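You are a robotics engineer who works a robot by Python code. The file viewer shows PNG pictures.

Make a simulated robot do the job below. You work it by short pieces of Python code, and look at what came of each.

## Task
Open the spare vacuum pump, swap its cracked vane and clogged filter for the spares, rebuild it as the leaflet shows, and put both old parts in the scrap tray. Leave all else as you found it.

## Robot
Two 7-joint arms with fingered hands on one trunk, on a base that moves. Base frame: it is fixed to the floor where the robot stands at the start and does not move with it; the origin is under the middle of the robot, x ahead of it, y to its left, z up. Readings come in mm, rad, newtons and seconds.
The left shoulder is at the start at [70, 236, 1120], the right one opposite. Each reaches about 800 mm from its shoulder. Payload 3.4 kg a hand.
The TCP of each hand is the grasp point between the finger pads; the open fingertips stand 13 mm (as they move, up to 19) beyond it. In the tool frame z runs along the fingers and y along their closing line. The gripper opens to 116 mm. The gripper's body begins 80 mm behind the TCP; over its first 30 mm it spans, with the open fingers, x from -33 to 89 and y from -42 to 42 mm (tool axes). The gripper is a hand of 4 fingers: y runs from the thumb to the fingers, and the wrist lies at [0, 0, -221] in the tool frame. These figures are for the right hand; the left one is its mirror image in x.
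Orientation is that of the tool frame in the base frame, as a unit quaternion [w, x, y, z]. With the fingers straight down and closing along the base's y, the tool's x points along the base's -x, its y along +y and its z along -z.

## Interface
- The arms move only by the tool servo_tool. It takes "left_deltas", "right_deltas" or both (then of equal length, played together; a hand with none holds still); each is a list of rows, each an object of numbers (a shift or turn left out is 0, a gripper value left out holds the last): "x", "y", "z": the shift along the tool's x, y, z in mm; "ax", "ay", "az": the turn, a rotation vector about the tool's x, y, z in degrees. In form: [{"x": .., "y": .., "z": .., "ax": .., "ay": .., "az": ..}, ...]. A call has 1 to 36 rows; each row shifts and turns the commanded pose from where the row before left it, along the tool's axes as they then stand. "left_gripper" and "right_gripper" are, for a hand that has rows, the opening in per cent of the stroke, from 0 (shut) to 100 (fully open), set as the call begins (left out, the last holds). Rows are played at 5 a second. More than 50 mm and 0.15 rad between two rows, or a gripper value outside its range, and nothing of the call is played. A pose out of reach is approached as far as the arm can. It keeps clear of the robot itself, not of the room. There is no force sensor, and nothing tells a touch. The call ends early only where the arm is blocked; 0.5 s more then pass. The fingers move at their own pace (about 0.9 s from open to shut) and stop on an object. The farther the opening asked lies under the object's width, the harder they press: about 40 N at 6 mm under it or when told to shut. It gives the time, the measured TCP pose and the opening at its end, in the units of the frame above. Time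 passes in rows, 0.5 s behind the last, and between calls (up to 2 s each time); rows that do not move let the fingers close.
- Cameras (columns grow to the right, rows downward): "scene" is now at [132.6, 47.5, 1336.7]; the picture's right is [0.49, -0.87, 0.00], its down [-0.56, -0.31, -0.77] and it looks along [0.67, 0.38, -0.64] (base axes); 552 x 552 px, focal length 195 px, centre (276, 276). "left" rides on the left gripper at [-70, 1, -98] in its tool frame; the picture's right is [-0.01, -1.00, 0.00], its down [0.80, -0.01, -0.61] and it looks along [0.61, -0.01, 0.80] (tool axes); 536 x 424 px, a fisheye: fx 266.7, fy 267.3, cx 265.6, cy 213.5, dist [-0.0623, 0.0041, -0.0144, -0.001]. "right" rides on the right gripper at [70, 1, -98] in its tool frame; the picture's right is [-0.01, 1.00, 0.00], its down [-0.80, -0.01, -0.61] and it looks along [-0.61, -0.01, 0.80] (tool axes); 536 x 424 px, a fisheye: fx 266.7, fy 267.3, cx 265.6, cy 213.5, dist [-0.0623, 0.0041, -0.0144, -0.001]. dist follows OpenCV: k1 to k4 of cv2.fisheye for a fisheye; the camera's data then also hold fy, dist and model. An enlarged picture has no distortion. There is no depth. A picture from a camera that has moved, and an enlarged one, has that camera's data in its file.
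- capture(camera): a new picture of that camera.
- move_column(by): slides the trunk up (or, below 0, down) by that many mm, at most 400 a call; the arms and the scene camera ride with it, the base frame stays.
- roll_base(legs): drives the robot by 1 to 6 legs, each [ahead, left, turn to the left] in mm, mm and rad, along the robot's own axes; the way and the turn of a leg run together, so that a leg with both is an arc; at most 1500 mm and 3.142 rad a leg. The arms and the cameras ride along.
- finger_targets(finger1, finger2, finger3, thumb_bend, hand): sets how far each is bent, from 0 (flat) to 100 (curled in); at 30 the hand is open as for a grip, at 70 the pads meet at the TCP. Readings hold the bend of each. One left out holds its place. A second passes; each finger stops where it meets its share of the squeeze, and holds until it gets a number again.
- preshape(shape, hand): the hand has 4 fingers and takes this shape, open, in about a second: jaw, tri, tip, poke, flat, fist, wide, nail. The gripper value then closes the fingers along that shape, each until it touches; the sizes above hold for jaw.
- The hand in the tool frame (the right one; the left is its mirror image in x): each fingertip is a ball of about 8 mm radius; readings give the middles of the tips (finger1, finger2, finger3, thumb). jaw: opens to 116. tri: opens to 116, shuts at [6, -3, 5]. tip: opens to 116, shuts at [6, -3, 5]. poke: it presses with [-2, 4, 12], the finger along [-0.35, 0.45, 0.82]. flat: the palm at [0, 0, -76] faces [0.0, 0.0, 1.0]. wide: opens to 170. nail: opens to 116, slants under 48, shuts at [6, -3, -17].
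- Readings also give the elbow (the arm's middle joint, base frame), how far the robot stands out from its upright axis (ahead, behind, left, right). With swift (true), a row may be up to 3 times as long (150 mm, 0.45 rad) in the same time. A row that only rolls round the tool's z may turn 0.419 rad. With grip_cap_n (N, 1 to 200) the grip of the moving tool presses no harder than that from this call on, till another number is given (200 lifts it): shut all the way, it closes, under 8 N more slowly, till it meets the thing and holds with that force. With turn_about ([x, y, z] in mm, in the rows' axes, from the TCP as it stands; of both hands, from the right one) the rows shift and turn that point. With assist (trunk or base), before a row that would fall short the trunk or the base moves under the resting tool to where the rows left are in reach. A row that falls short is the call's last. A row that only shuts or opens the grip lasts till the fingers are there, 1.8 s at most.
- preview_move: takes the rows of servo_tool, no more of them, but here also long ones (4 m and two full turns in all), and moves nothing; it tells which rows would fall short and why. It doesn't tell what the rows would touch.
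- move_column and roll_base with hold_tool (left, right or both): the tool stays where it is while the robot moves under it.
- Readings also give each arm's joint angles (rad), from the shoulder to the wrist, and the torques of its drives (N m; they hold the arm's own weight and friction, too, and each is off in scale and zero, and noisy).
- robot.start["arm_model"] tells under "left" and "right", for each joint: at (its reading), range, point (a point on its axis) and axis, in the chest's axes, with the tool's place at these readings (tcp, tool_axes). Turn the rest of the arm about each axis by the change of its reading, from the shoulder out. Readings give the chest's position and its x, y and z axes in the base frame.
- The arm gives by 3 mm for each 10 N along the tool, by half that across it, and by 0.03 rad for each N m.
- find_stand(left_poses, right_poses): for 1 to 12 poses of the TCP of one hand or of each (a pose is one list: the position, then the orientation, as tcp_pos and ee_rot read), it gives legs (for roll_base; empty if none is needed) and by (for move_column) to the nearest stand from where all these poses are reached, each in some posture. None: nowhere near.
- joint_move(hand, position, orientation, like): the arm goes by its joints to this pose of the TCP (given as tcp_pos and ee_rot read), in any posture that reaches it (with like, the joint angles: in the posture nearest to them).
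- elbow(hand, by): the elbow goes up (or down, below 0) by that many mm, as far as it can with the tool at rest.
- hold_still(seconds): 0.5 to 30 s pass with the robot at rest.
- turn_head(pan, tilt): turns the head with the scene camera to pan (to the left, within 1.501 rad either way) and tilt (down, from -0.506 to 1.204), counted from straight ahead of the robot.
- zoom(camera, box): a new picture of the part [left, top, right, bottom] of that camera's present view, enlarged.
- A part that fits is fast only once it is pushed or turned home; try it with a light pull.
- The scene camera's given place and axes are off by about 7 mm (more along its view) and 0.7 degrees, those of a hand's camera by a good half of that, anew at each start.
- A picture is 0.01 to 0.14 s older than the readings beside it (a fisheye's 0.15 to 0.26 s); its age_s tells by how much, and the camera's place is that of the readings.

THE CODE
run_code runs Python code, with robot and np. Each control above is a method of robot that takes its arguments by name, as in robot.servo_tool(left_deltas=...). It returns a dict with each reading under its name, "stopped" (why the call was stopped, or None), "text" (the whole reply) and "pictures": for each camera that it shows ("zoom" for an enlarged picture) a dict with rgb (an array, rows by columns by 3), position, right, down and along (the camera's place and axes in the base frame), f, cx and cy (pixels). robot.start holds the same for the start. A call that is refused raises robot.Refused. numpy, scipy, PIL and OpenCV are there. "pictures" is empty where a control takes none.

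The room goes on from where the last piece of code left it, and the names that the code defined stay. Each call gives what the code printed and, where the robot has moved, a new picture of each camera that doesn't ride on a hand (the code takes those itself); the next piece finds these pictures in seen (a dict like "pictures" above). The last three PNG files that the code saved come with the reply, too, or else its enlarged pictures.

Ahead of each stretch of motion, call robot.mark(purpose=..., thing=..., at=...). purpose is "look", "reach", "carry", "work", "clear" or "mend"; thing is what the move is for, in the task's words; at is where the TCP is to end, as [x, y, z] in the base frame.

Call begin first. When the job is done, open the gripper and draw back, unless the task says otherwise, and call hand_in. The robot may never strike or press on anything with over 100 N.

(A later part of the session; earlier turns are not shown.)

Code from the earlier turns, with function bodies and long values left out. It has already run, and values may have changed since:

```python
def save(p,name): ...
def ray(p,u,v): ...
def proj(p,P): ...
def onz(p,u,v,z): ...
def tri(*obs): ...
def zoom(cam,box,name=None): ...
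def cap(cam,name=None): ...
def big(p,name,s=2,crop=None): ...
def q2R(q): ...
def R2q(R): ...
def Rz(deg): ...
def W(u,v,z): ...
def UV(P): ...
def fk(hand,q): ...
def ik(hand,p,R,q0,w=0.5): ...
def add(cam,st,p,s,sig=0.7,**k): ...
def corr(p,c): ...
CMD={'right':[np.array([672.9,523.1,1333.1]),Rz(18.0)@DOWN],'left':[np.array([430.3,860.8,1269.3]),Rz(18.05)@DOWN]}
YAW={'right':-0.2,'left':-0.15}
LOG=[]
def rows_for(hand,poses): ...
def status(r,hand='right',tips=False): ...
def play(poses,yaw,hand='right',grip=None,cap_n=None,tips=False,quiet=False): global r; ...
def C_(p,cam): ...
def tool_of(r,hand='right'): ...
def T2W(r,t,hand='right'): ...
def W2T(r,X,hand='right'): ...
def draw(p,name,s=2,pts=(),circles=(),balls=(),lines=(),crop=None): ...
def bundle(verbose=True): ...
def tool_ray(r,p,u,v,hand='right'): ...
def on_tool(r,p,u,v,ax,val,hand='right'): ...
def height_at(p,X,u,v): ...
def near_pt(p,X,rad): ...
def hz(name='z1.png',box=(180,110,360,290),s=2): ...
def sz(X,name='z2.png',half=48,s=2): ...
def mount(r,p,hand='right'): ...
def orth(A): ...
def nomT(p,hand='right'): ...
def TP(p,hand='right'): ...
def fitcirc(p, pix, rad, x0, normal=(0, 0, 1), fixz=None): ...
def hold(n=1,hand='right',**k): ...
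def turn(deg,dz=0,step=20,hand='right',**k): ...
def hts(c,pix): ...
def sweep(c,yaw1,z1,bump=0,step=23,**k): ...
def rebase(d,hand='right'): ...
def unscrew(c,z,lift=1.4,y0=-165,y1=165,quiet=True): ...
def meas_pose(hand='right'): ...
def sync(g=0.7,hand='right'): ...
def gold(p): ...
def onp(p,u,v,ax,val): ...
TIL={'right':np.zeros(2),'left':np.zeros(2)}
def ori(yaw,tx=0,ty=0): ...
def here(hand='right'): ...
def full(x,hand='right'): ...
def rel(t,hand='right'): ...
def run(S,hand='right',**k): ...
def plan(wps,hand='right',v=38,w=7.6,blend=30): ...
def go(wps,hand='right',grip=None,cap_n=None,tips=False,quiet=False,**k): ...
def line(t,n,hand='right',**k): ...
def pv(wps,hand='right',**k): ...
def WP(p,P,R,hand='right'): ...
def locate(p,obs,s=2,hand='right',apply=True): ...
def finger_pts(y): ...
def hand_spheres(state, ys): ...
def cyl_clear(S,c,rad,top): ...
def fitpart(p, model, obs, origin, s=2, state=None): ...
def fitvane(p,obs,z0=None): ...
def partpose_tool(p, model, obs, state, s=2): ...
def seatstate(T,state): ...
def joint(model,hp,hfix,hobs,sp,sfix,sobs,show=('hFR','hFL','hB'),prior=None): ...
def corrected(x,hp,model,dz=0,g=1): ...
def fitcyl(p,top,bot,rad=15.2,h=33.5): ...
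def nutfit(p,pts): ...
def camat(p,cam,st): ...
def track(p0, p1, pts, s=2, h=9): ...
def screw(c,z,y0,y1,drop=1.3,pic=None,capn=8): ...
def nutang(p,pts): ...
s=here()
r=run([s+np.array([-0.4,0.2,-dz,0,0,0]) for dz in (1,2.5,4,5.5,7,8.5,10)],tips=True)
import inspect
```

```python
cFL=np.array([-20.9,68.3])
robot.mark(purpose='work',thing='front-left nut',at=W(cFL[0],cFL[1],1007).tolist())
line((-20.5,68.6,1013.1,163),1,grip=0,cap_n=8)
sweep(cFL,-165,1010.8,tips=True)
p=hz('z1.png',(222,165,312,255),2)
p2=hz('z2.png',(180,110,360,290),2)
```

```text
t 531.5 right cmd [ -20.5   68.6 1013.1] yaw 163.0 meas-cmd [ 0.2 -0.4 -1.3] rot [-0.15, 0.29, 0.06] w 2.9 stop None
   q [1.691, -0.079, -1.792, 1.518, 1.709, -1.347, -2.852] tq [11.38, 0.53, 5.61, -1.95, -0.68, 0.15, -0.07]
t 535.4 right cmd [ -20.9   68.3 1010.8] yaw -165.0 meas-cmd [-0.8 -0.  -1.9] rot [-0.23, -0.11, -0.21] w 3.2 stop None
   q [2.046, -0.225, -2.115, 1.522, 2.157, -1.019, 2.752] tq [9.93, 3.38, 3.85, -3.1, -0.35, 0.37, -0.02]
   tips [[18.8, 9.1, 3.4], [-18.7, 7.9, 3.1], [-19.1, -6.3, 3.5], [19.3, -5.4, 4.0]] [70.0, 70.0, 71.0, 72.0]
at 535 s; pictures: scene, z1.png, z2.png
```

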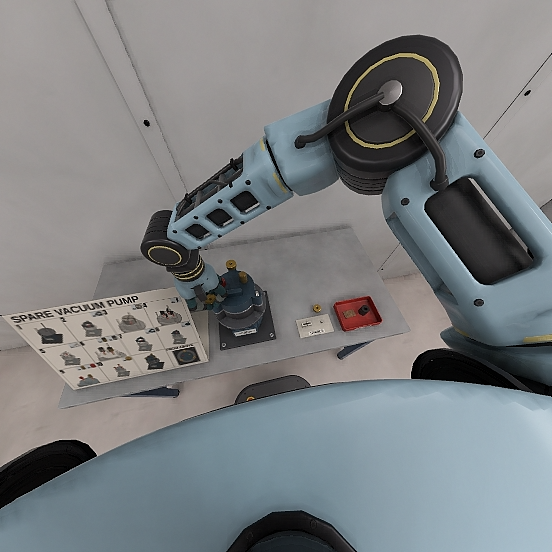

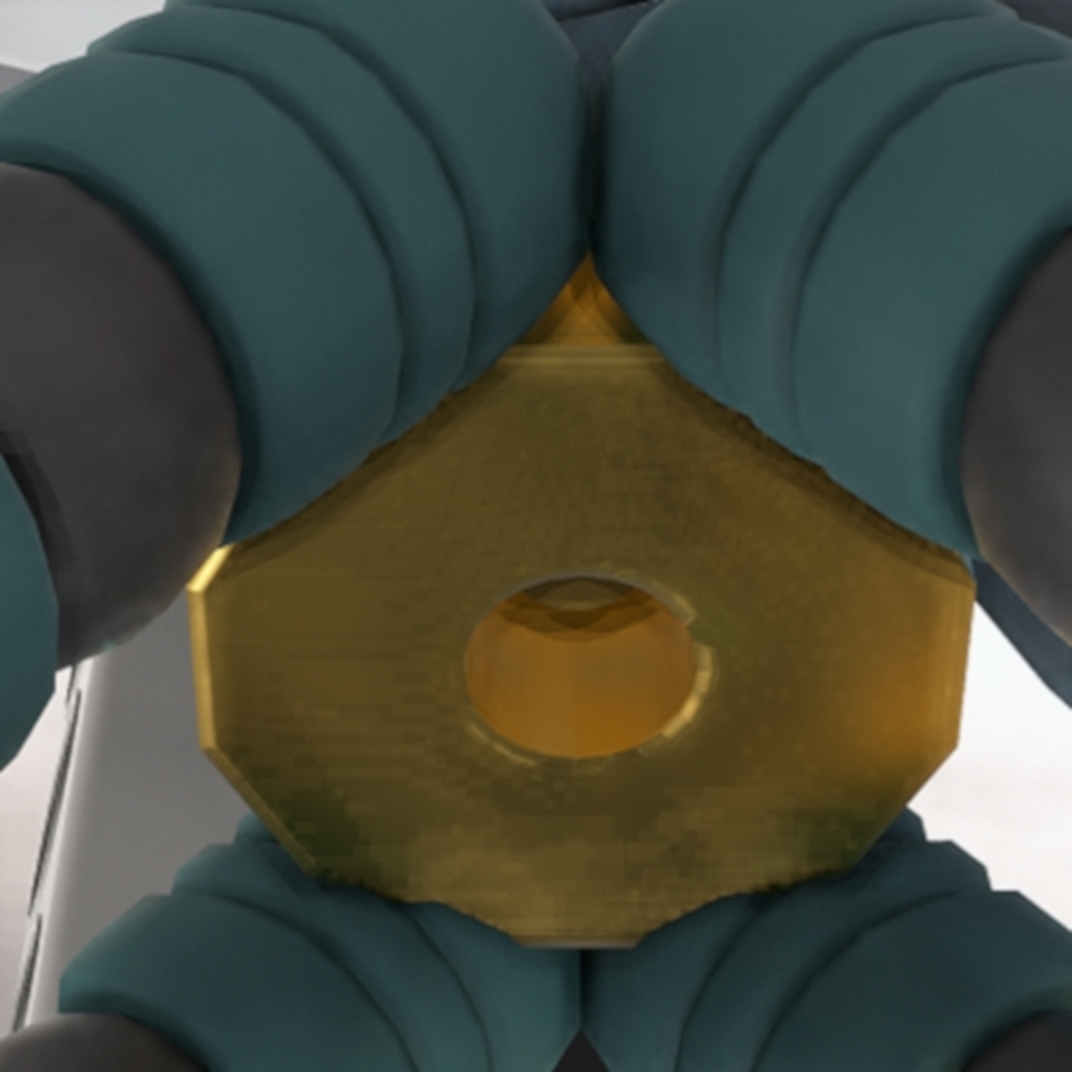

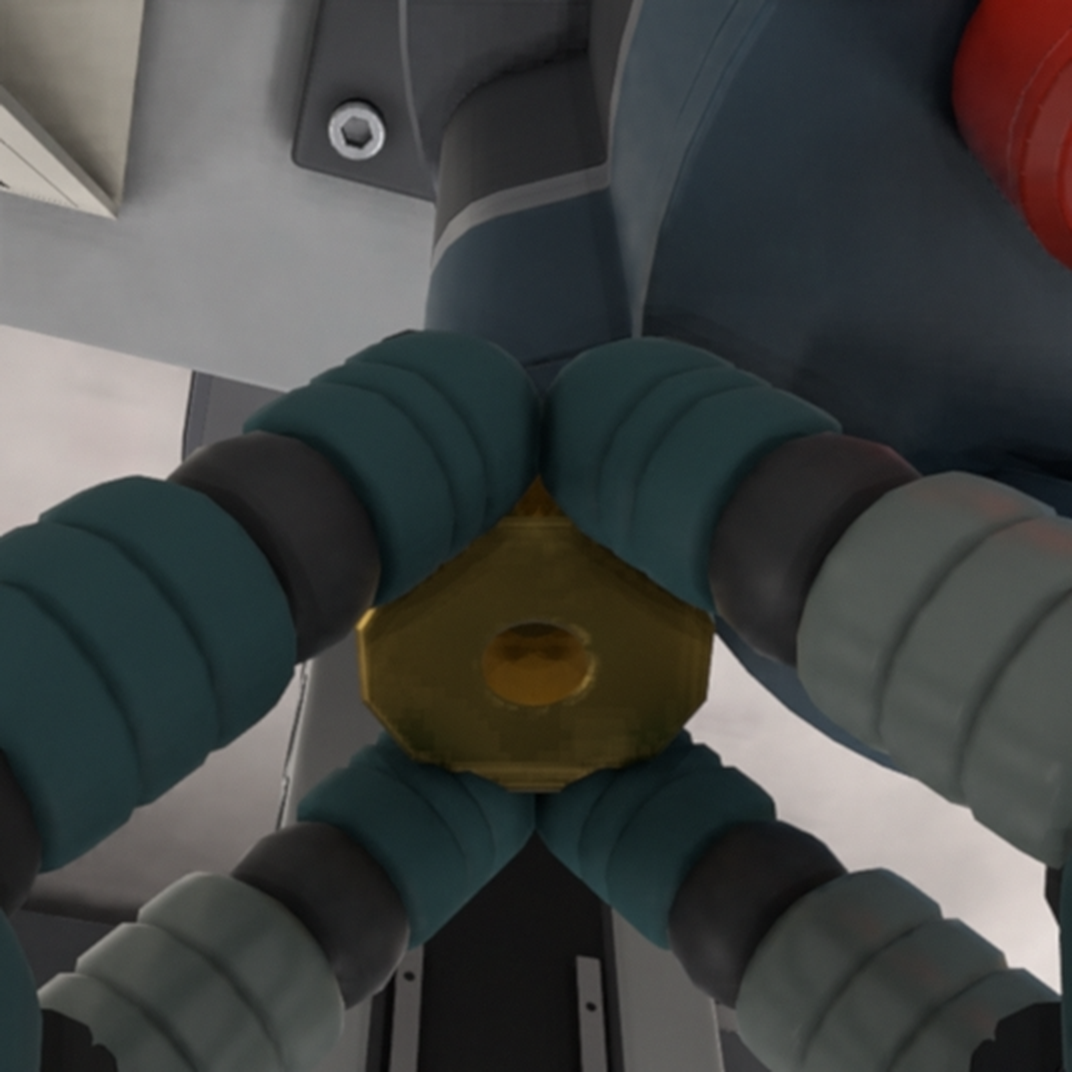

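```python
screw(cFL,1011.2,163,-165,pic='z1.png')
p=hz('z2.png',(222,165,312,255),2)
```

```text
t 544.7 right cmd [ -20.9   68.3 1009.9] yaw -165.0 meas-cmd [-1.  -0.9 -2.8] rot [-0.11, 0.12, -0.1] w 1.0 stop None
   q [2.025, -0.213, -2.101, 1.524, 2.128, -1.03, 2.765] tq [10.63, 2.9, 5.91, -3.36, -0.05, 0.45, -0.12]
   tips [[19.9, 6.4, 4.3], [-19.6, 7.8, 4.7], [-19.0, -6.9, 4.4], [18.6, -5.2, 2.8]] [71.0, 70.0, 71.0, 72.0]
at 545 s; pictures: scene, z1.png, z2.png
```

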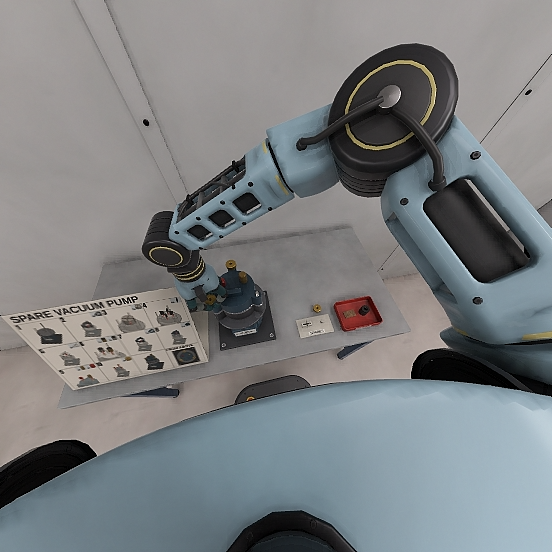

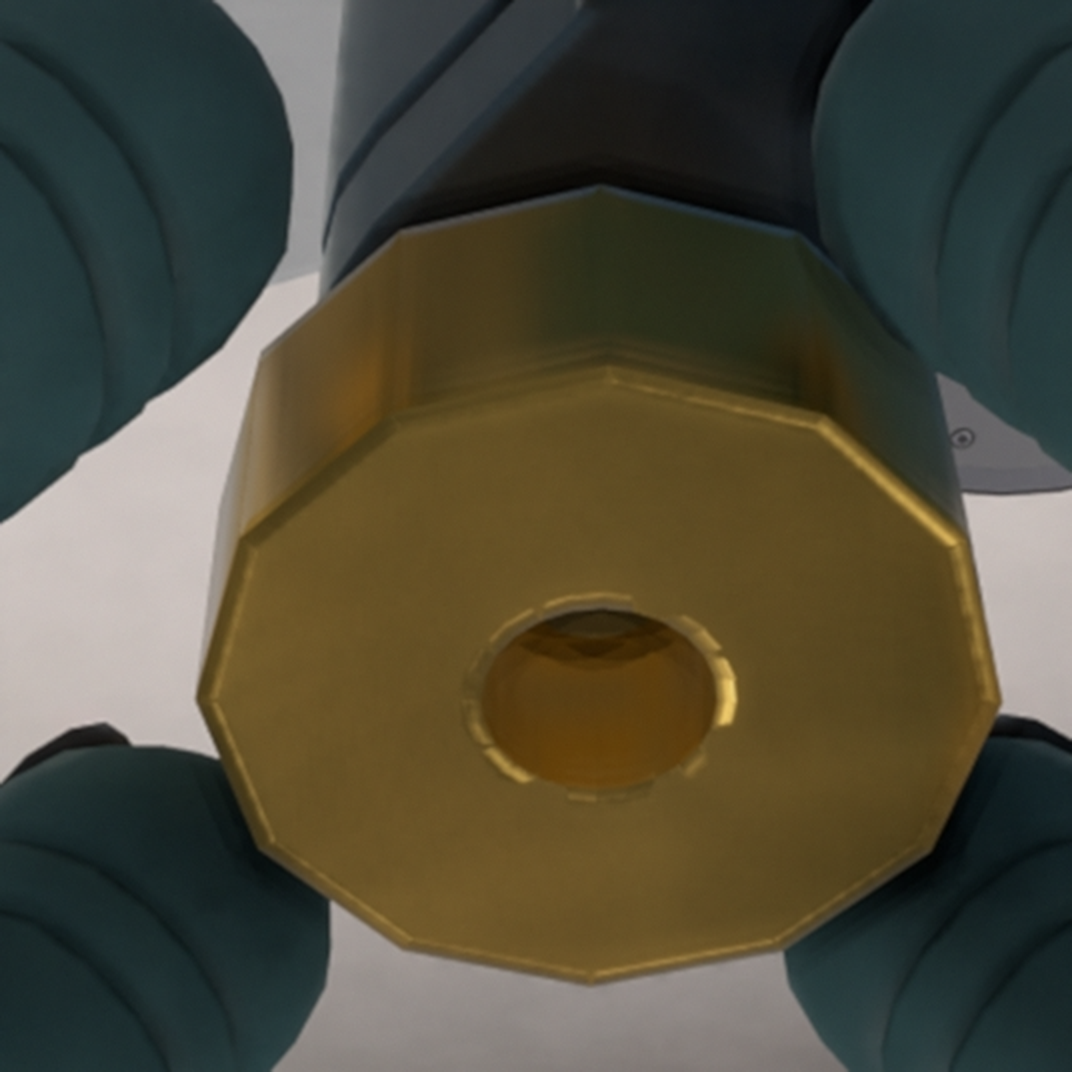

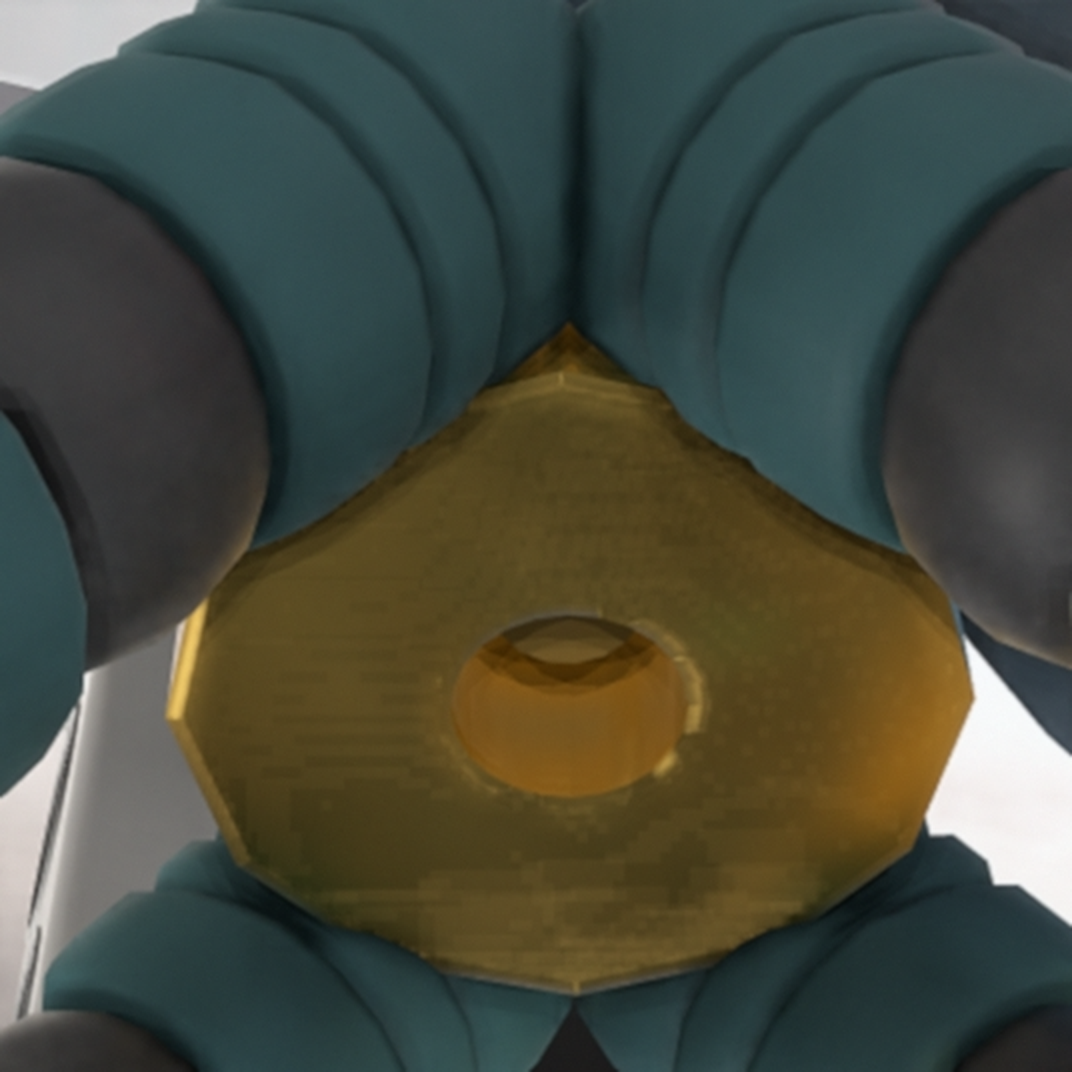

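```python
print(nutang(p,[(561,372),(168,718),(973,700),(577,992),(238,864),(912,849)]))
screw(cFL,1010.7,163,-165)
p=hz('z1.png',(222,165,312,255),2)
screw(cFL,1009.5,163,-165)
p=hz('z2.png',(222,165,312,255),2)
```

```text
(array([ 0.1,  0.6, -4.7]), np.float64(-0.8844195303551192))
t 553.9 right cmd [ -20.9   68.3 1009.4] yaw -165.0 meas-cmd [-0.2 -0.4 -3.1] rot [-0.11, 0.12, -0.32] w 3.9 stop None
   q [2.004, -0.206, -2.086, 1.52, 2.1, -1.047, 2.779] tq [11.33, 2.58, 6.21, -2.93, -0.11, 1.25, -0.01]
   tips [[18.6, 8.7, 4.6], [-19.0, 6.9, 4.2], [-19.1, -6.7, 4.5], [19.2, -7.6, 3.4]] [70.0, 71.0, 71.0, 69.0]
t 563.0 right cmd [ -20.9   68.3 1008.2] yaw -165.0 meas-cmd [-0.8 -1.  -3.3] rot [0.12, 0.11, -0.32] w 3.4 stop None
   q [1.986, -0.197, -2.077, 1.52, 2.077, -1.054, 2.784] tq [12.33, 2.91, 6.11, -3.87, -0.5, 1.37, -0.06]
   tips [[18.8, 7.8, 4.6], [-18.5, 7.0, 4.0], [-18.8, -7.6, 4.5], [18.7, -8.1, 2.7]] [70.0, 71.0, 70.0, 69.0]
at 563 s; pictures: scene, z1.png, z2.png
```

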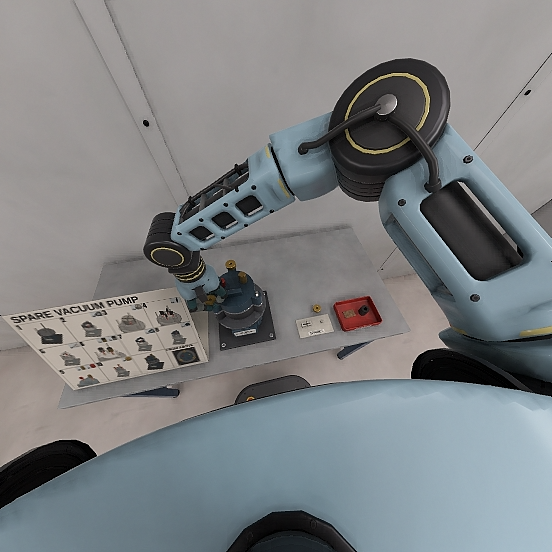

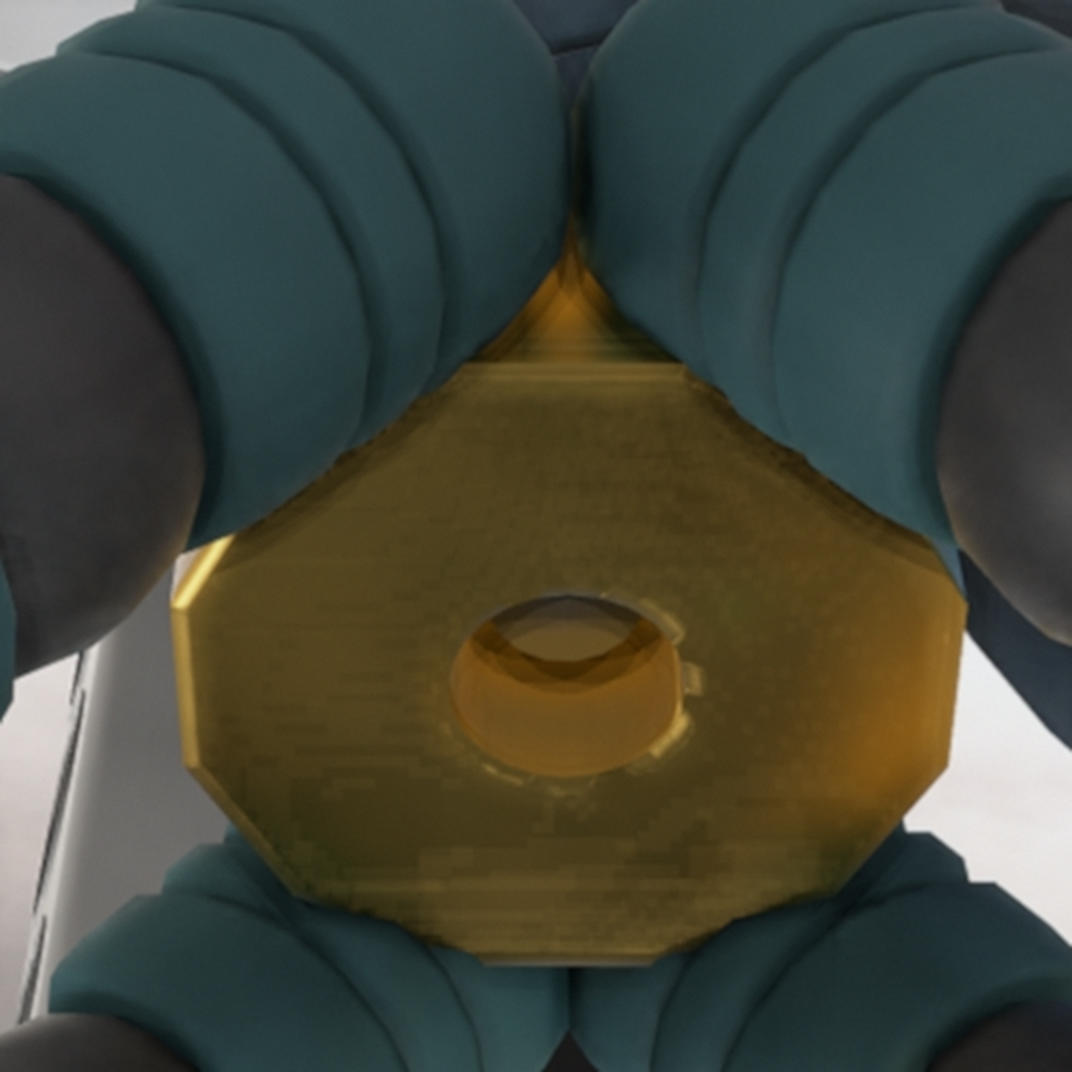

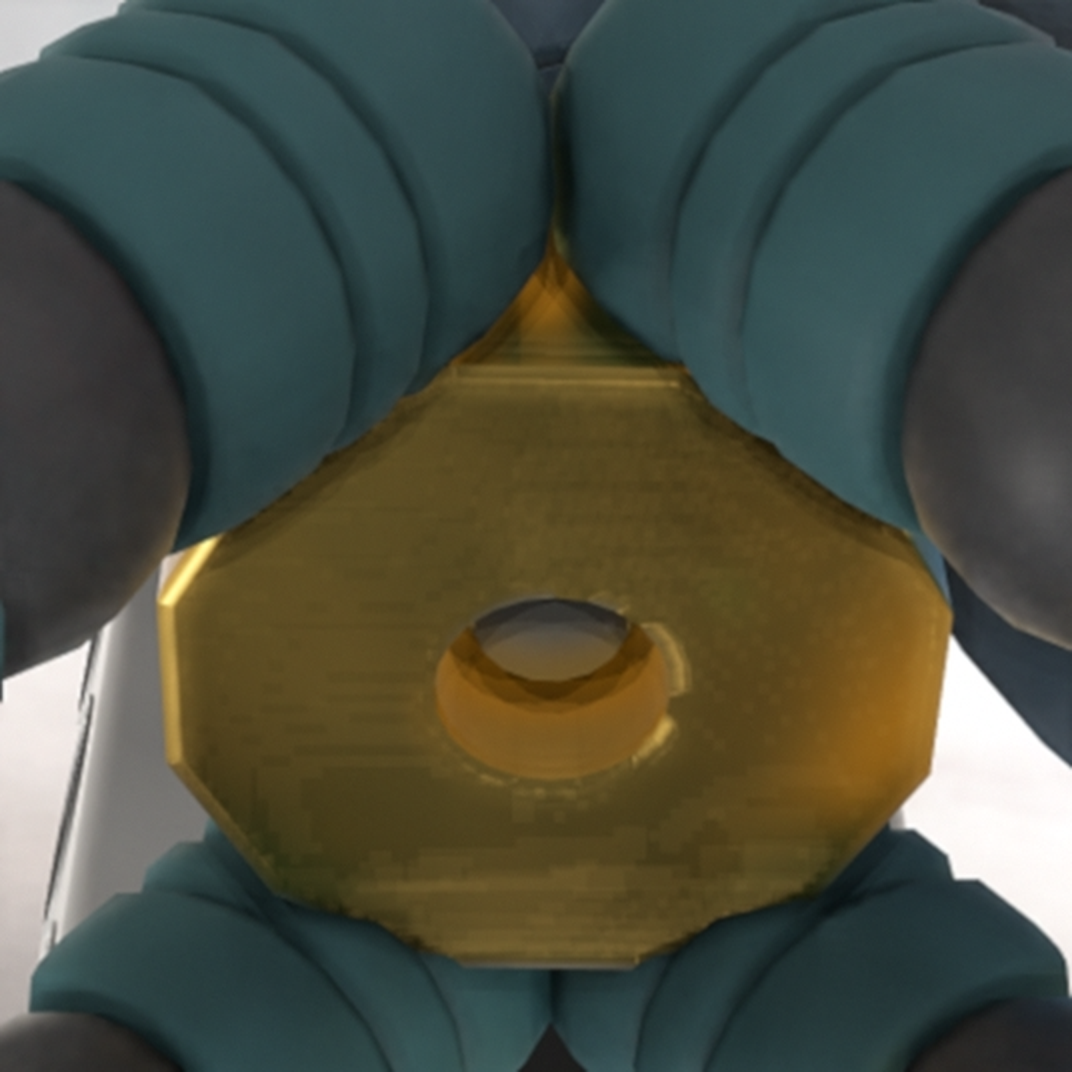

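```python
screw(cFL,1008.3,163,-165)
p=hz('z2.png',(222,165,312,255),2)
```

```text
t 572.1 right cmd [ -20.9   68.3 1007. ] yaw -165.0 meas-cmd [-0.5 -0.5 -2.8] rot [-0.1, 0.35, 0.04] w 0.0 stop None
   q [1.969, -0.188, -2.059, 1.524, 2.053, -1.072, 2.791] tq [10.87, 0.92, 6.1, -2.28, 0.62, 0.44, 0.13]
   tips [[19.7, 1.9, 2.9], [-18.9, 3.8, 2.3], [-18.7, -2.0, 0.6], [19.7, -3.7, 2.5]] [73.0, 72.0, 74.0, 71.0]
at 572 s; pictures: scene, z2.png
```

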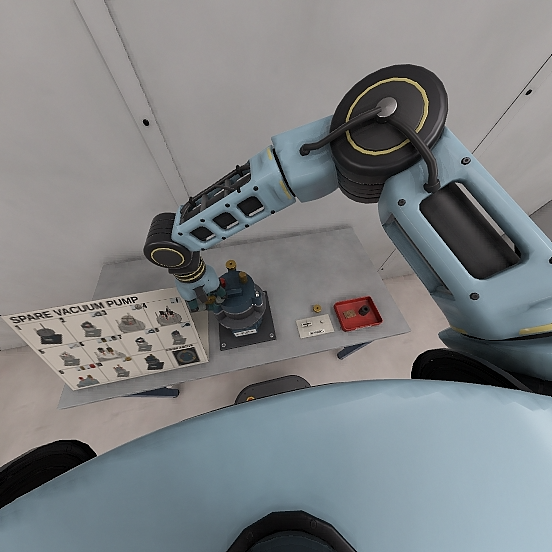

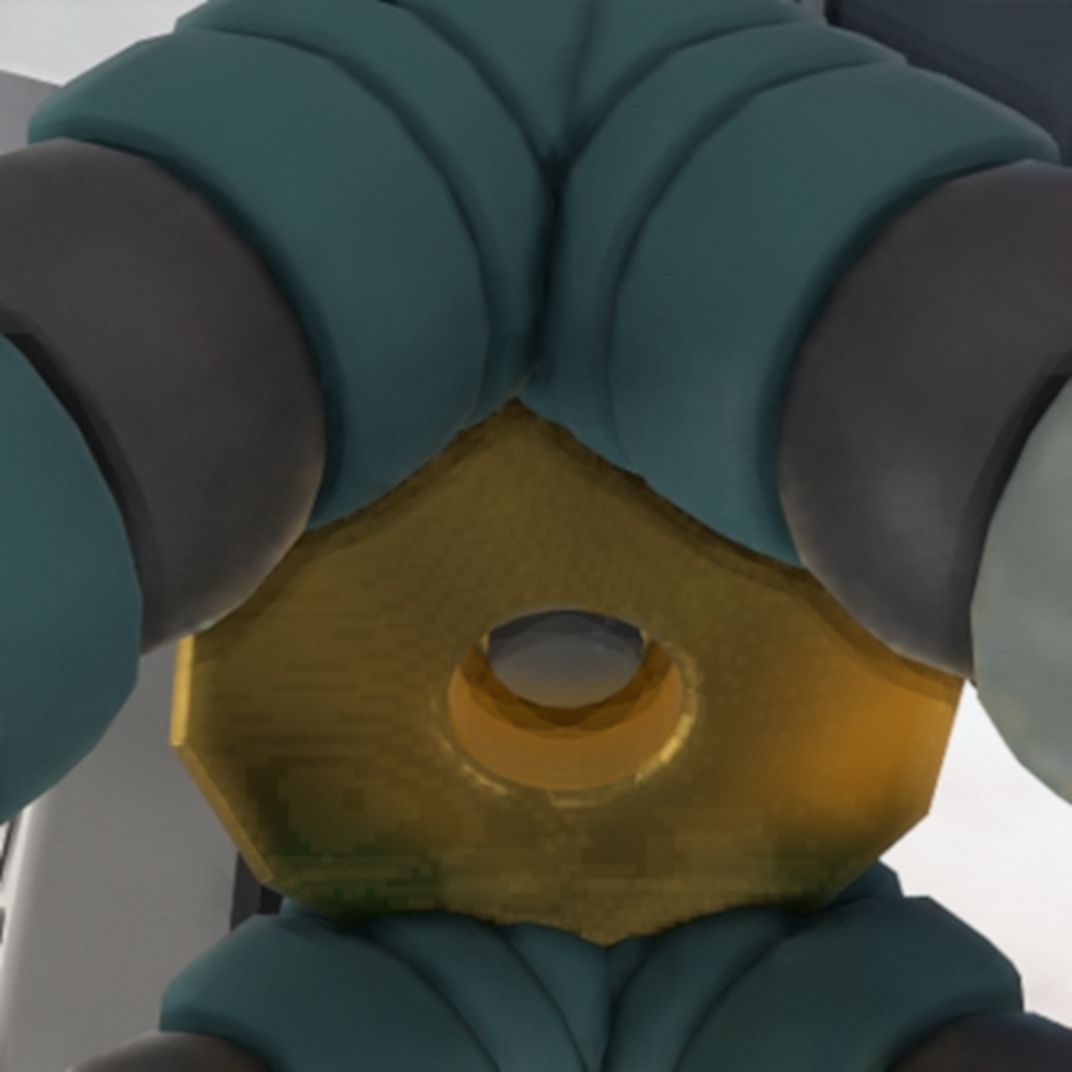

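```python
sweep(cFL,-70,1007.6,bump=1.5,grip=16,quiet=True)
pa=hz('z1.png',(222,165,312,255),2)
hold(1,grip=0,cap_n=8,tips=True)
pb=hz('z2.png',(222,165,312,255),2)
sweep(cFL,-92,1007.5,tips=True)
pc=hz('z3.png',(222,165,312,255),2)
```

```text
t 576.2 right cmd [ -20.9   68.3 1007.6] yaw -70.0 meas-cmd [ 0.6  0.8 -3.4] rot [-0.16, -0.0, -0.15] w 3.4 stop None
   q [1.824, -0.122, -1.93, 1.524, 1.857, -1.206, 1.199] tq [11.71, 1.08, 6.21, -0.6, 0.43, -0.09, -0.06]
   tips [[18.5, 6.5, 4.5], [-18.7, 9.0, 3.5], [-19.1, -11.9, 4.2], [18.4, -7.4, 3.4]] [71.0, 69.0, 68.0, 72.0]
t 577.3 right cmd [ -20.9   68.3 1007.5] yaw -92.0 meas-cmd [ 0.2 -0.  -3.4] rot [-0.2, 0.28, 0.63] w 2.7 stop None
   q [1.852, -0.138, -1.957, 1.52, 1.895, -1.18, 1.559] tq [11.64, -0.13, 7.34, -1.79, 0.56, 0.74, 0.16]
   tips [[19.2, 3.7, 2.5], [-18.6, 9.0, 4.8], [-19.2, -7.6, 3.4], [19.1, -8.1, 3.7]] [72.0, 69.0, 71.0, 69.0]
at 577 s; pictures: scene, z1.png, z2.png, z3.png
```

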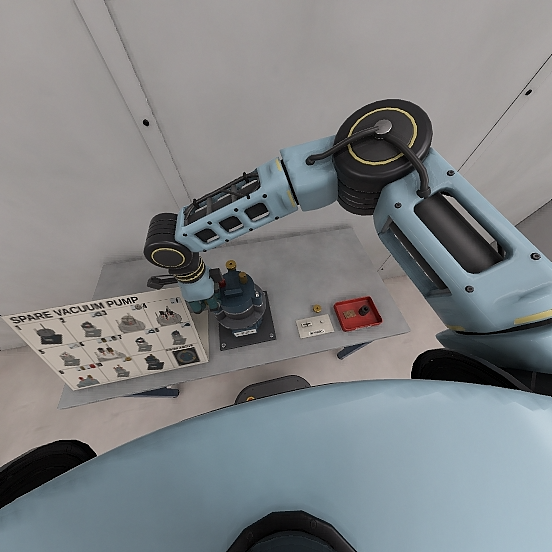

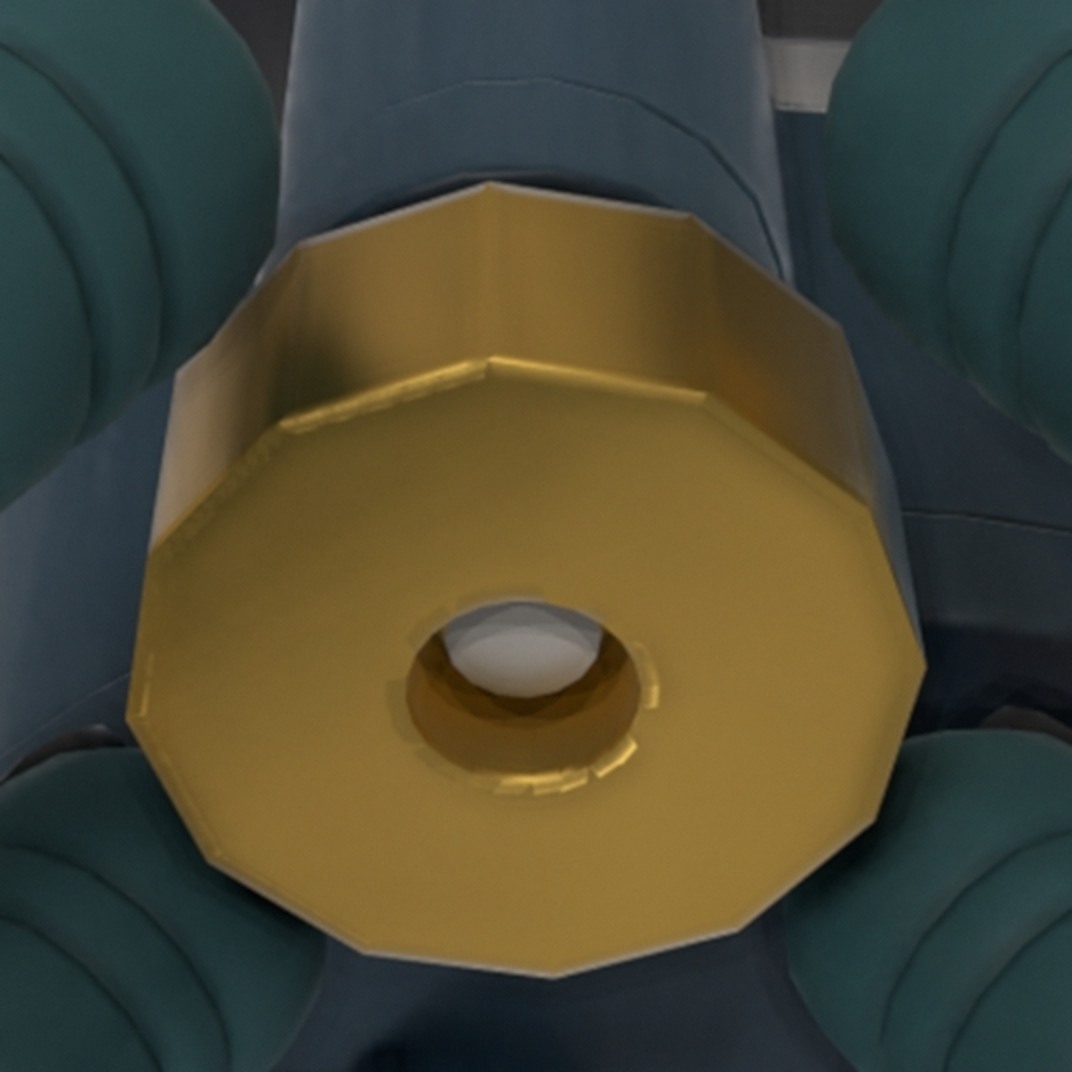

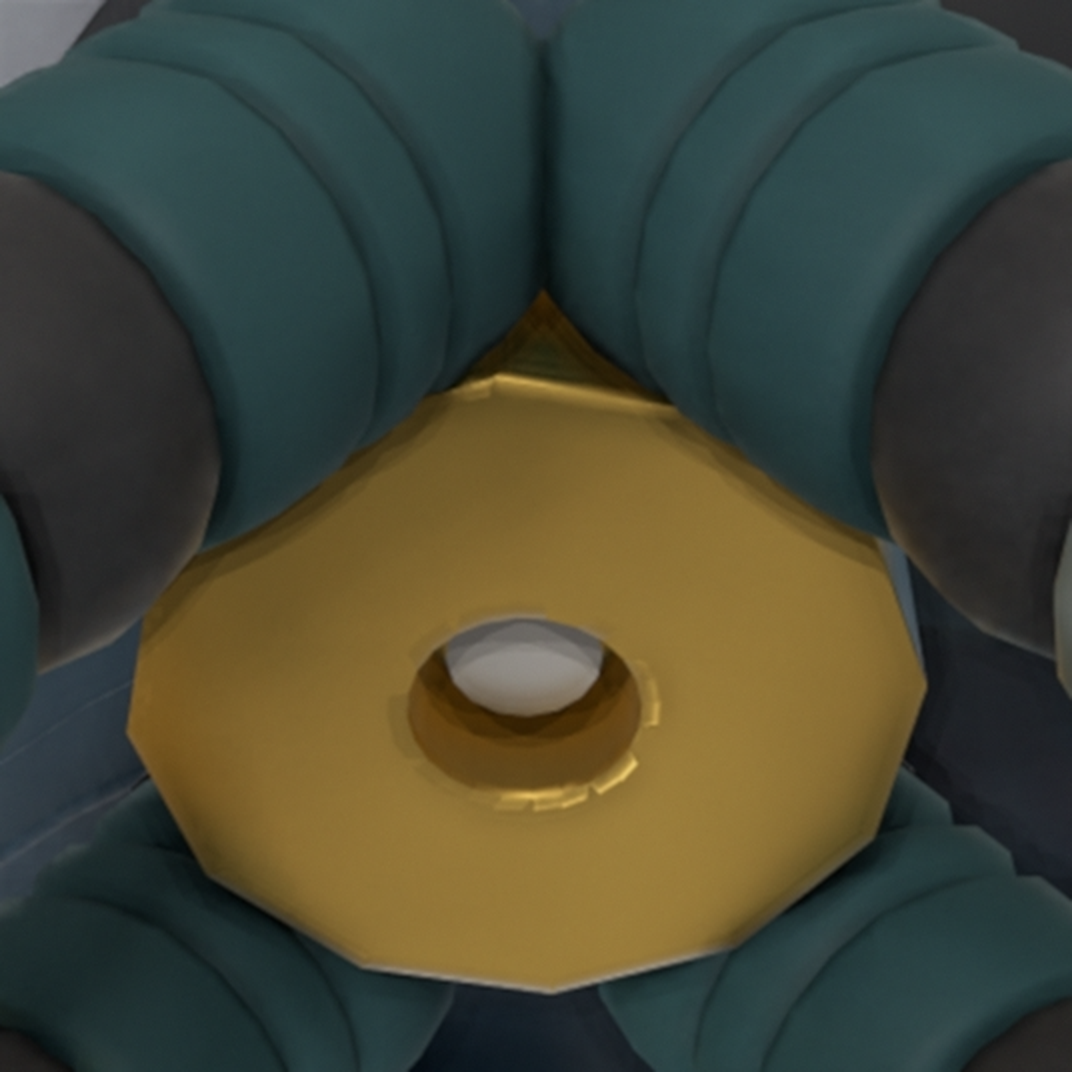

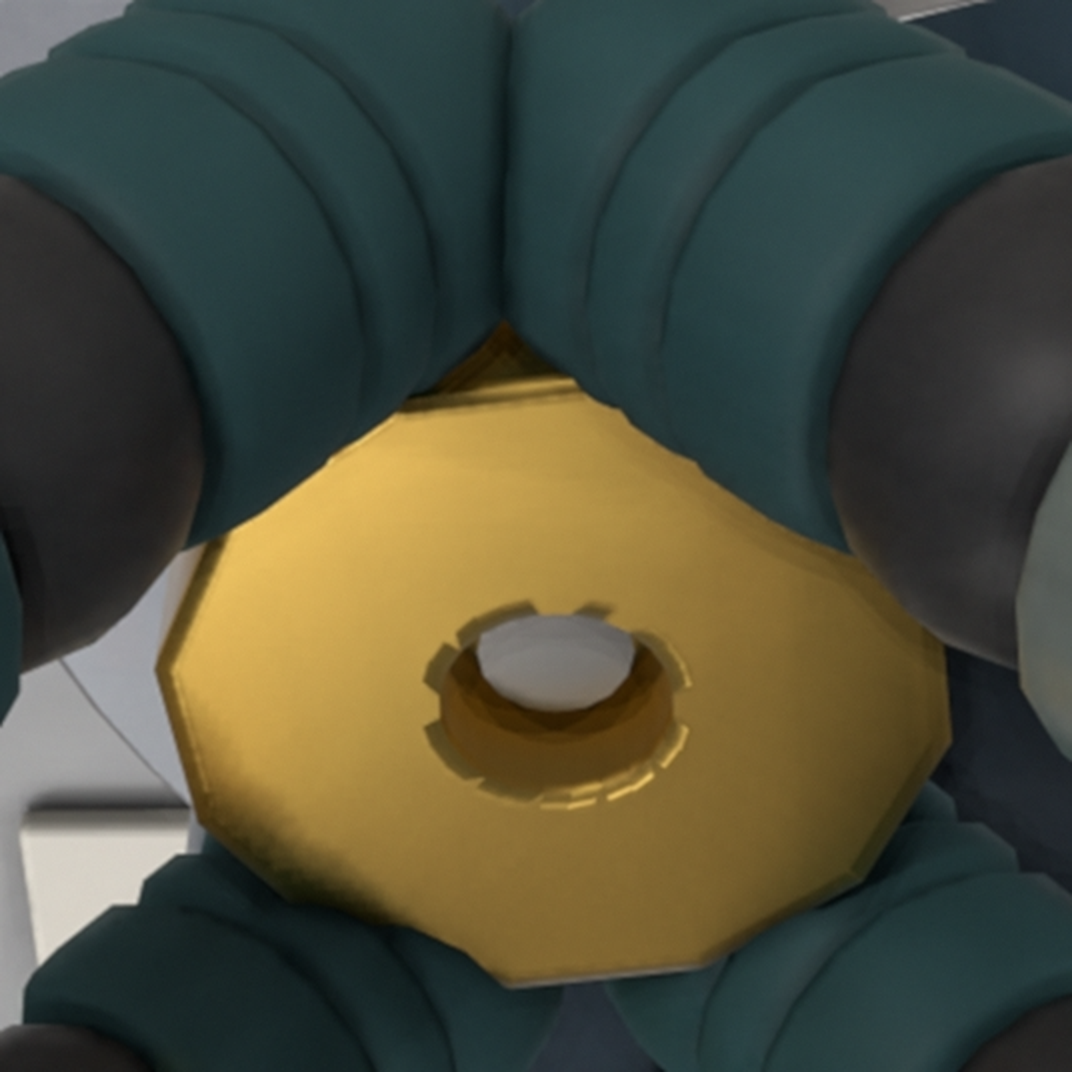

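```python
print(nutang(pa,[(490,357),(706,393),(870,508),(927,667),(877,822),(741,932),(555,978),(361,951),(207,859),(126,718),(150,548),(280,422)]))
print(nutang(pb,[(496,375),(927,686),(877,838),(738,948),(554,994),(361,968),(208,875),(128,733)]))
print(nutang(pc,[(157,668),(198,823),(509,988),(702,967),(862,884),(952,742)]))
```

```text
(array([ 0.3, -1. , -4.1]), np.float64(-3.7332859982704707))
(array([-0.2, -1. , -4.5]), np.float64(-3.4556019294995903))
(array([-0.2,  0.2, -4.3]), np.float64(7.831482849560807))
at 577 s; pictures: none, as the robot has not moved
```

```python
for i,(h,P,y,rr) in enumerate(LOG):
    u=UV(P)
    if 995<u[2]<1022 and (i<60 or rr['time']>440):
        print(i,rr['time'],np.round(u,1),round(y),rr['right_grip_width'],rr['right_joint torques'][-1],rr['right_joint torques'][0])
import os
print(os.getcwd(), sorted(os.listdir('.'))[:50])
```

```text
2 16.1 [ -19.6  -49.2 1005.8] -150 21.8 -0.04 10.14
3 16.9 [ -23.3  -51.6 1006.5] -150 21.9 -0.05 10.2
4 18.6 [ -23.3  -51.6 1006.5] -150 1.2 -0.05 12.87
5 19.5 [ -23.3  -51.6 1006.5] -150 3.1 -0.18 11.59
6 22.3 [ -23.3  -51.6 1007.5] 0 4.9 -0.18 10.9
7 24.6 [ -23.3  -51.6 1009. ] 135 3.6 -0.08 11.99
8 25.9 [ -23.3  -51.6 1015. ] 135 3.2 -0.08 12.78
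9 29.4 [ -23.3  -51.6 1015. ] -160 20.5 -0.03 11.08
10 30.1 [ -24.   -51.4 1008.3] -160 20.3 -0.09 10.65
11 31.4 [ -24.   -51.4 1008.3] -160 5.1 -0.08 10.61
12 32.9 [ -24.   -51.4 1008.3] -115 0.0 -0.15 8.55
13 34.2 [ -24.   -51.4 1008.3] -115 4.5 -0.13 9.68
14 37.5 [ -24.   -51.4 1011.3] 160 2.1 -0.16 12.47
15 38.4 [ -24.   -51.4 1015.3] 160 1.9 -0.14 14.69
16 42.1 [ -24.1  -51.2 1010. ] -165 18.3 -0.02 11.17
17 43.4 [ -24.1  -51.2 1010. ] -165 4.3 -0.19 11.46
18 47.3 [ -24.1  -51.2 1015. ] 162 0.5 -0.14 12.16
19 51.1 [ -24.1  -51.2 1013. ] -165 19.6 -0.03 10.87
20 52.6 [ -24.1  -51.2 1013. ] -165 6.8 -0.1 11.98
21 56.6 [ -24.1  -51.2 1018. ] 162 0.0 -0.11 12.48
22 60.5 [ -24.1  -51.2 1014. ] -165 19.0 -0.01 10.73
23 61.7 [ -24.1  -51.2 1014. ] -165 2.5 -0.07 11.21
24 65.5 [ -23.5  -51.3 1018. ] 162 0.6 -0.13 10.79
29 80.1 [ -23.2   68.1 1006. ] -165 18.9 -0.11 11.27
30 81.4 [ -23.2   68.1 1006. ] -165 0.5 -0.08 11.51
31 85.3 [ -23.2   68.1 1007.4] 165 1.3 -0.12 11.77
32 89.1 [ -23.2   68.9 1007.8] -165 19.6 -0.06 11.27
33 91.1 [ -23.2   68.9 1007.8] -165 7.0 -0.07 12.75
34 95.0 [ -23.2   68.9 1009.2] 165 6.4 -0.15 12.63
35 98.8 [ -23.2   68.9 1009.2] -165 17.8 -0.06 10.98
36 99.9 [ -23.2   68.9 1009.2] -165 5.5 -0.06 11.13
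37 103.8 [ -23.2   68.9 1010.6] 165 3.7 -0.11 12.23
38 107.7 [ -23.2   68.9 1010.6] -165 19.4 -0.17 11.43
39 109.0 [ -23.2   68.9 1010.6] -165 7.6 -0.04 11.12
40 112.9 [ -23.2   68.9 1014.6] 165 4.8 -0.15 14.45
41 115.8 [ -23.5   69.8 1011.2] -45 18.4 0.02 11.81
42 117.1 [ -23.5   69.8 1011.2] -45 0.1 0.02 11.03
43 120.0 [ -23.5   69.8 1015.2] 165 0.1 -0.17 14.71
44 122.2 [ -23.5   69.8 1011.8] 15 20.6 -0.1 11.17
45 123.5 [ -23.5   69.8 1011.8] 15 5.8 -0.06 11.92
46 125.8 [ -23.5   69.8 1015.8] 165 3.2 -0.23 11.07
57 159.0 [  81.1    7.5 1007. ] -180 18.7 -0.05 12.7
58 160.2 [  81.1    7.5 1007. ] -180 3.0 -0.08 14.04
59 163.9 [  81.1    7.5 1008.4] 150 1.2 -0.18 15.83
187 440.4 [ -11.6    7.3 1001. ] 90 13.2 -0.16 11.0
188 442.4 [ -13.5    8.9 1007.1] 90 19.3 -0.02 11.57
189 443.9 [ -14.3    8.9 1013.1] 90 19.5 -0.05 11.35
197 458.8 [  80.4    8.7 1021.5] 148 3.5 -0.06 13.23
198 460.7 [  80.4    8.6 1012.5] 148 3.4 -0.06 13.17
199 461.4 [  80.4    8.6 1011.5] 148 3.1 -0.1 13.09
200 465.4 [  80.5    8.4 1009.8] -180 3.1 -0.14 12.99
201 469.1 [  80.5    8.4 1010.2] 148 19.3 -0.1 13.54
202 471.0 [  80.5    8.4 1010.2] 148 5.4 0.01 14.39
203 474.8 [  80.5    8.4 1008.9] -180 2.5 -0.02 13.55
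204 478.5 [  80.6    8.  1009.2] 148 19.6 -0.13 12.64
205 479.6 [  80.6    8.  1009.2] 148 8.3 -0.07 13.62
206 483.5 [  80.6    8.  1007.9] -180 8.4 0.02 11.47
207 487.5 [  80.6    8.  1008. ] 148 20.0 -0.09 13.51
208 488.8 [  80.6    8.  1008. ] 148 6.2 -0.11 13.2
209 492.7 [  80.6    8.  1006.7] -180 4.8 0.0 13.11
210 496.7 [  80.6    8.  1006.9] 148 19.9 -0.11 12.82
211 497.8 [  80.6    8.  1006.9] 148 8.4 -0.13 12.75
212 500.2 [  80.6    8.  1006.3] -15 7.8 -0.03 13.19
213 501.8 [  80.6    8.  1006. ] -75 7.9 -0.02 12.78
214 503.5 [  80.7    7.7 1005.6] -120 7.5 0.12 12.12
215 504.8 [  80.7    7.7 1005.6] -140 7.4 0.15 13.26
216 506.2 [  80.7    7.7 1005.5] -165 7.2 0.23 13.05
217 506.9 [  80.7    7.7 1005.5] -165 6.1 0.14 13.93
218 508.4 [  80.7    7.7 1005.5] -180 1.9 0.05 13.21
219 509.2 [  80.7    7.7 1009.5] -180 0.0 -0.04 15.19
220 511.0 [  80.7    7.7 1009.5] -180 19.3 -0.12 12.86
229 531.0 [ -20.    68.9 1013.8] 163 5.2 -0.01 12.27
230 531.5 [ -20.5   68.6 1013.1] 163 2.9 -0.07 11.38
231 535.4 [ -20.9   68.3 1010.8] -165 3.2 -0.02 9.93
232 539.1 [ -20.9   68.3 1011.2] 163 19.4 -0.13 11.04
233 540.8 [ -20.9   68.3 1011.2] 163 4.6 -0.13 12.23
234 544.7 [ -20.9   68.3 1009.9] -165 1.0 -0.12 10.63
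235 548.7 [ -20.9   68.3 1010.7] 163 19.2 -0.1 11.32
236 550.0 [ -20.9   68.3 1010.7] 163 4.0 -0.08 11.9
237 553.9 [ -20.9   68.3 1009.4] -165 3.9 -0.01 11.33
238 557.7 [ -20.9   68.3 1009.5] 163 17.7 -0.12 11.14
239 558.9 [ -20.9   68.3 1009.5] 163 3.0 -0.13 11.77
240 563.0 [ -20.9   68.3 1008.2] -165 3.4 -0.06 12.33
241 566.9 [ -20.9   68.3 1008.3] 163 19.4 -0.06 11.81
242 568.3 [ -20.9   68.3 1008.3] 163 4.8 -0.11 11.84
243 572.1 [ -20.9   68.3 1007. ] -165 0.0 0.13 10.87
244 574.0 [ -20.9   68.3 1007.6] -70 19.8 -0.13 11.46
245 576.2 [ -20.9   68.3 1007.6] -70 3.4 -0.06 11.71
246 577.3 [ -20.9   68.3 1007.5] -92 2.7 0.16 11.64
/workdir/runs/start0 ['.link', '.mark', '.new', '.shown', 'a.png', 'b.png', 'c.png', 'l.png', 'now.json', 'pics', 'printed.txt', 'r.png', 'z1.png', 'z2.png', 'z3.png']
at 577 s; pictures: none, as the robot has not moved
```

```python
fs=sorted(os.listdir('pics')); print(len(fs)); print(fs[:70]); print(fs[-70:])
from PIL import Image
im=Image.open('pics/'+fs[-1]); print(im.info)
```

```text
952
['000_left.json', '000_left.png', '000_right.json', '000_right.png', '000_scene.json', '000_scene.png', '001_scene.json', '001_scene.png', '002_zoom.json', '002_zoom.png', '003_zoom.json', '003_zoom.png', '004_zoom.json', '004_zoom.png', '005_left.json', '005_left.png', '006_right.json', '006_right.png', '007_zoom.json', '007_zoom.png', '008_zoom.json', '008_zoom.png', '009_zoom.json', '009_zoom.png', '010_zoom.json', '010_zoom.png', '011_zoom.json', '011_zoom.png', '012_zoom.json', '012_zoom.png', '013_zoom.json', '013_zoom.png', '015_scene.json', '015_scene.png', '016_scene.json', '016_scene.png', '017_zoom.json', '017_zoom.png', '018_zoom.json', '018_zoom.png', '019_zoom.json', '019_zoom.png', '022_scene.json', '022_scene.png', '023_zoom.json', '023_zoom.png',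 '024_zoom.json', '024_zoom.png', '025_right.json', '025_right.png', '026_zoom.json', '026_zoom.png', '027_zoom.json', '027_zoom.png', '029_right.json', '029_right.png', '030_zoom.json', '030_zoom.png', '031_scene.json', '031_scene.png', '034_right.json', '034_right.png', '035_scene.json', '035_scene.png', '036_zoom.json', '036_zoom.png', '037_zoom.json', '037_zoom.png', '039_right.json', '039_right.png']
['677_zoom.json', '677_zoom.png', '678_scene.json', '678_scene.png', '680_zoom.json', '680_zoom.png', '681_scene.json', '681_scene.png', '684_zoom.json', '684_zoom.png', '685_scene.json', '685_scene.png', '688_zoom.json', '688_zoom.png', '689_zoom.json', '689_zoom.png', '690_zoom.json', '690_zoom.png', '691_scene.json', '691_scene.png', '692_right.json', '692_right.png', '694_zoom.json', '694_zoom.png', '695_zoom.json', '695_zoom.png', '696_right.json', '696_right.png', '697_scene.json', '697_scene.png', '698_right.json', '698_right.png', '700_zoom.json', '700_zoom.png', '701_zoom.json', '701_zoom.png', '702_scene.json', '702_scene.png', '703_zoom.json', '703_zoom.png', '706_zoom.json', '706_zoom.png', '707_zoom.json', '707_zoom.png', '708_scene.json', '708_scene.png', '710_zoom.json', '710_zoom.png', '713_zoom.json', '713_zoom.png', '714_scene.json', '714_scene.png', '718_zoom.json', '718_zoom.png', '722_zoom.json', '722_zoom.png', '723_scene.json', '723_scene.png', '727_zoom.json', '727_zoom.png', '728_scene.json', '728_scene.png', '730_zoom.json', '730_zoom.png', '732_zoom.json', '732_zoom.png', '734_zoom.json', '734_zoom.png', '735_scene.json', '735_scene.png']
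{}
at 577 s; pictures: none, as the robot has not moved
```

```python
import json
from PIL import ImageDraw
def sheet(names,out,w=268,nc=5):
    nr=(len(names)+nc-1)//nc
    S=Image.new('RGB',(w*nc,w*nr))
    for i,n in enumerate(names):
        im=Image.open('pics/'+n).convert('RGB').resize((w,w)); ImageDraw.Draw(im).text((4,4),n,fill=(255,0,0)); S.paste(im,((i%nc)*w,(i//nc)*w))
    S.save(out)
zs=[f for f in fs if f.endswith('zoom.png')]
sheet([f for f in zs if 20<int(f[:3])<130][:25],'z1.png')
sheet([f for f in zs if 620<int(f[:3])<690][:25],'z2.png')
print(open('pics/734_zoom.json').read()[:600])
```

```text
{"position": [549.6, 606.9, 1103.4], "right": [0.96, 0.2801, -0.003], "down": [0.2237, -0.76, 0.6103], "along": [0.1687, -0.5865, -0.7922], "f": 1548.9, "cx": 259.0, "cy": 289.2, "age_s": 0.253}
at 577 s; pictures: z1.png, z2.png
```

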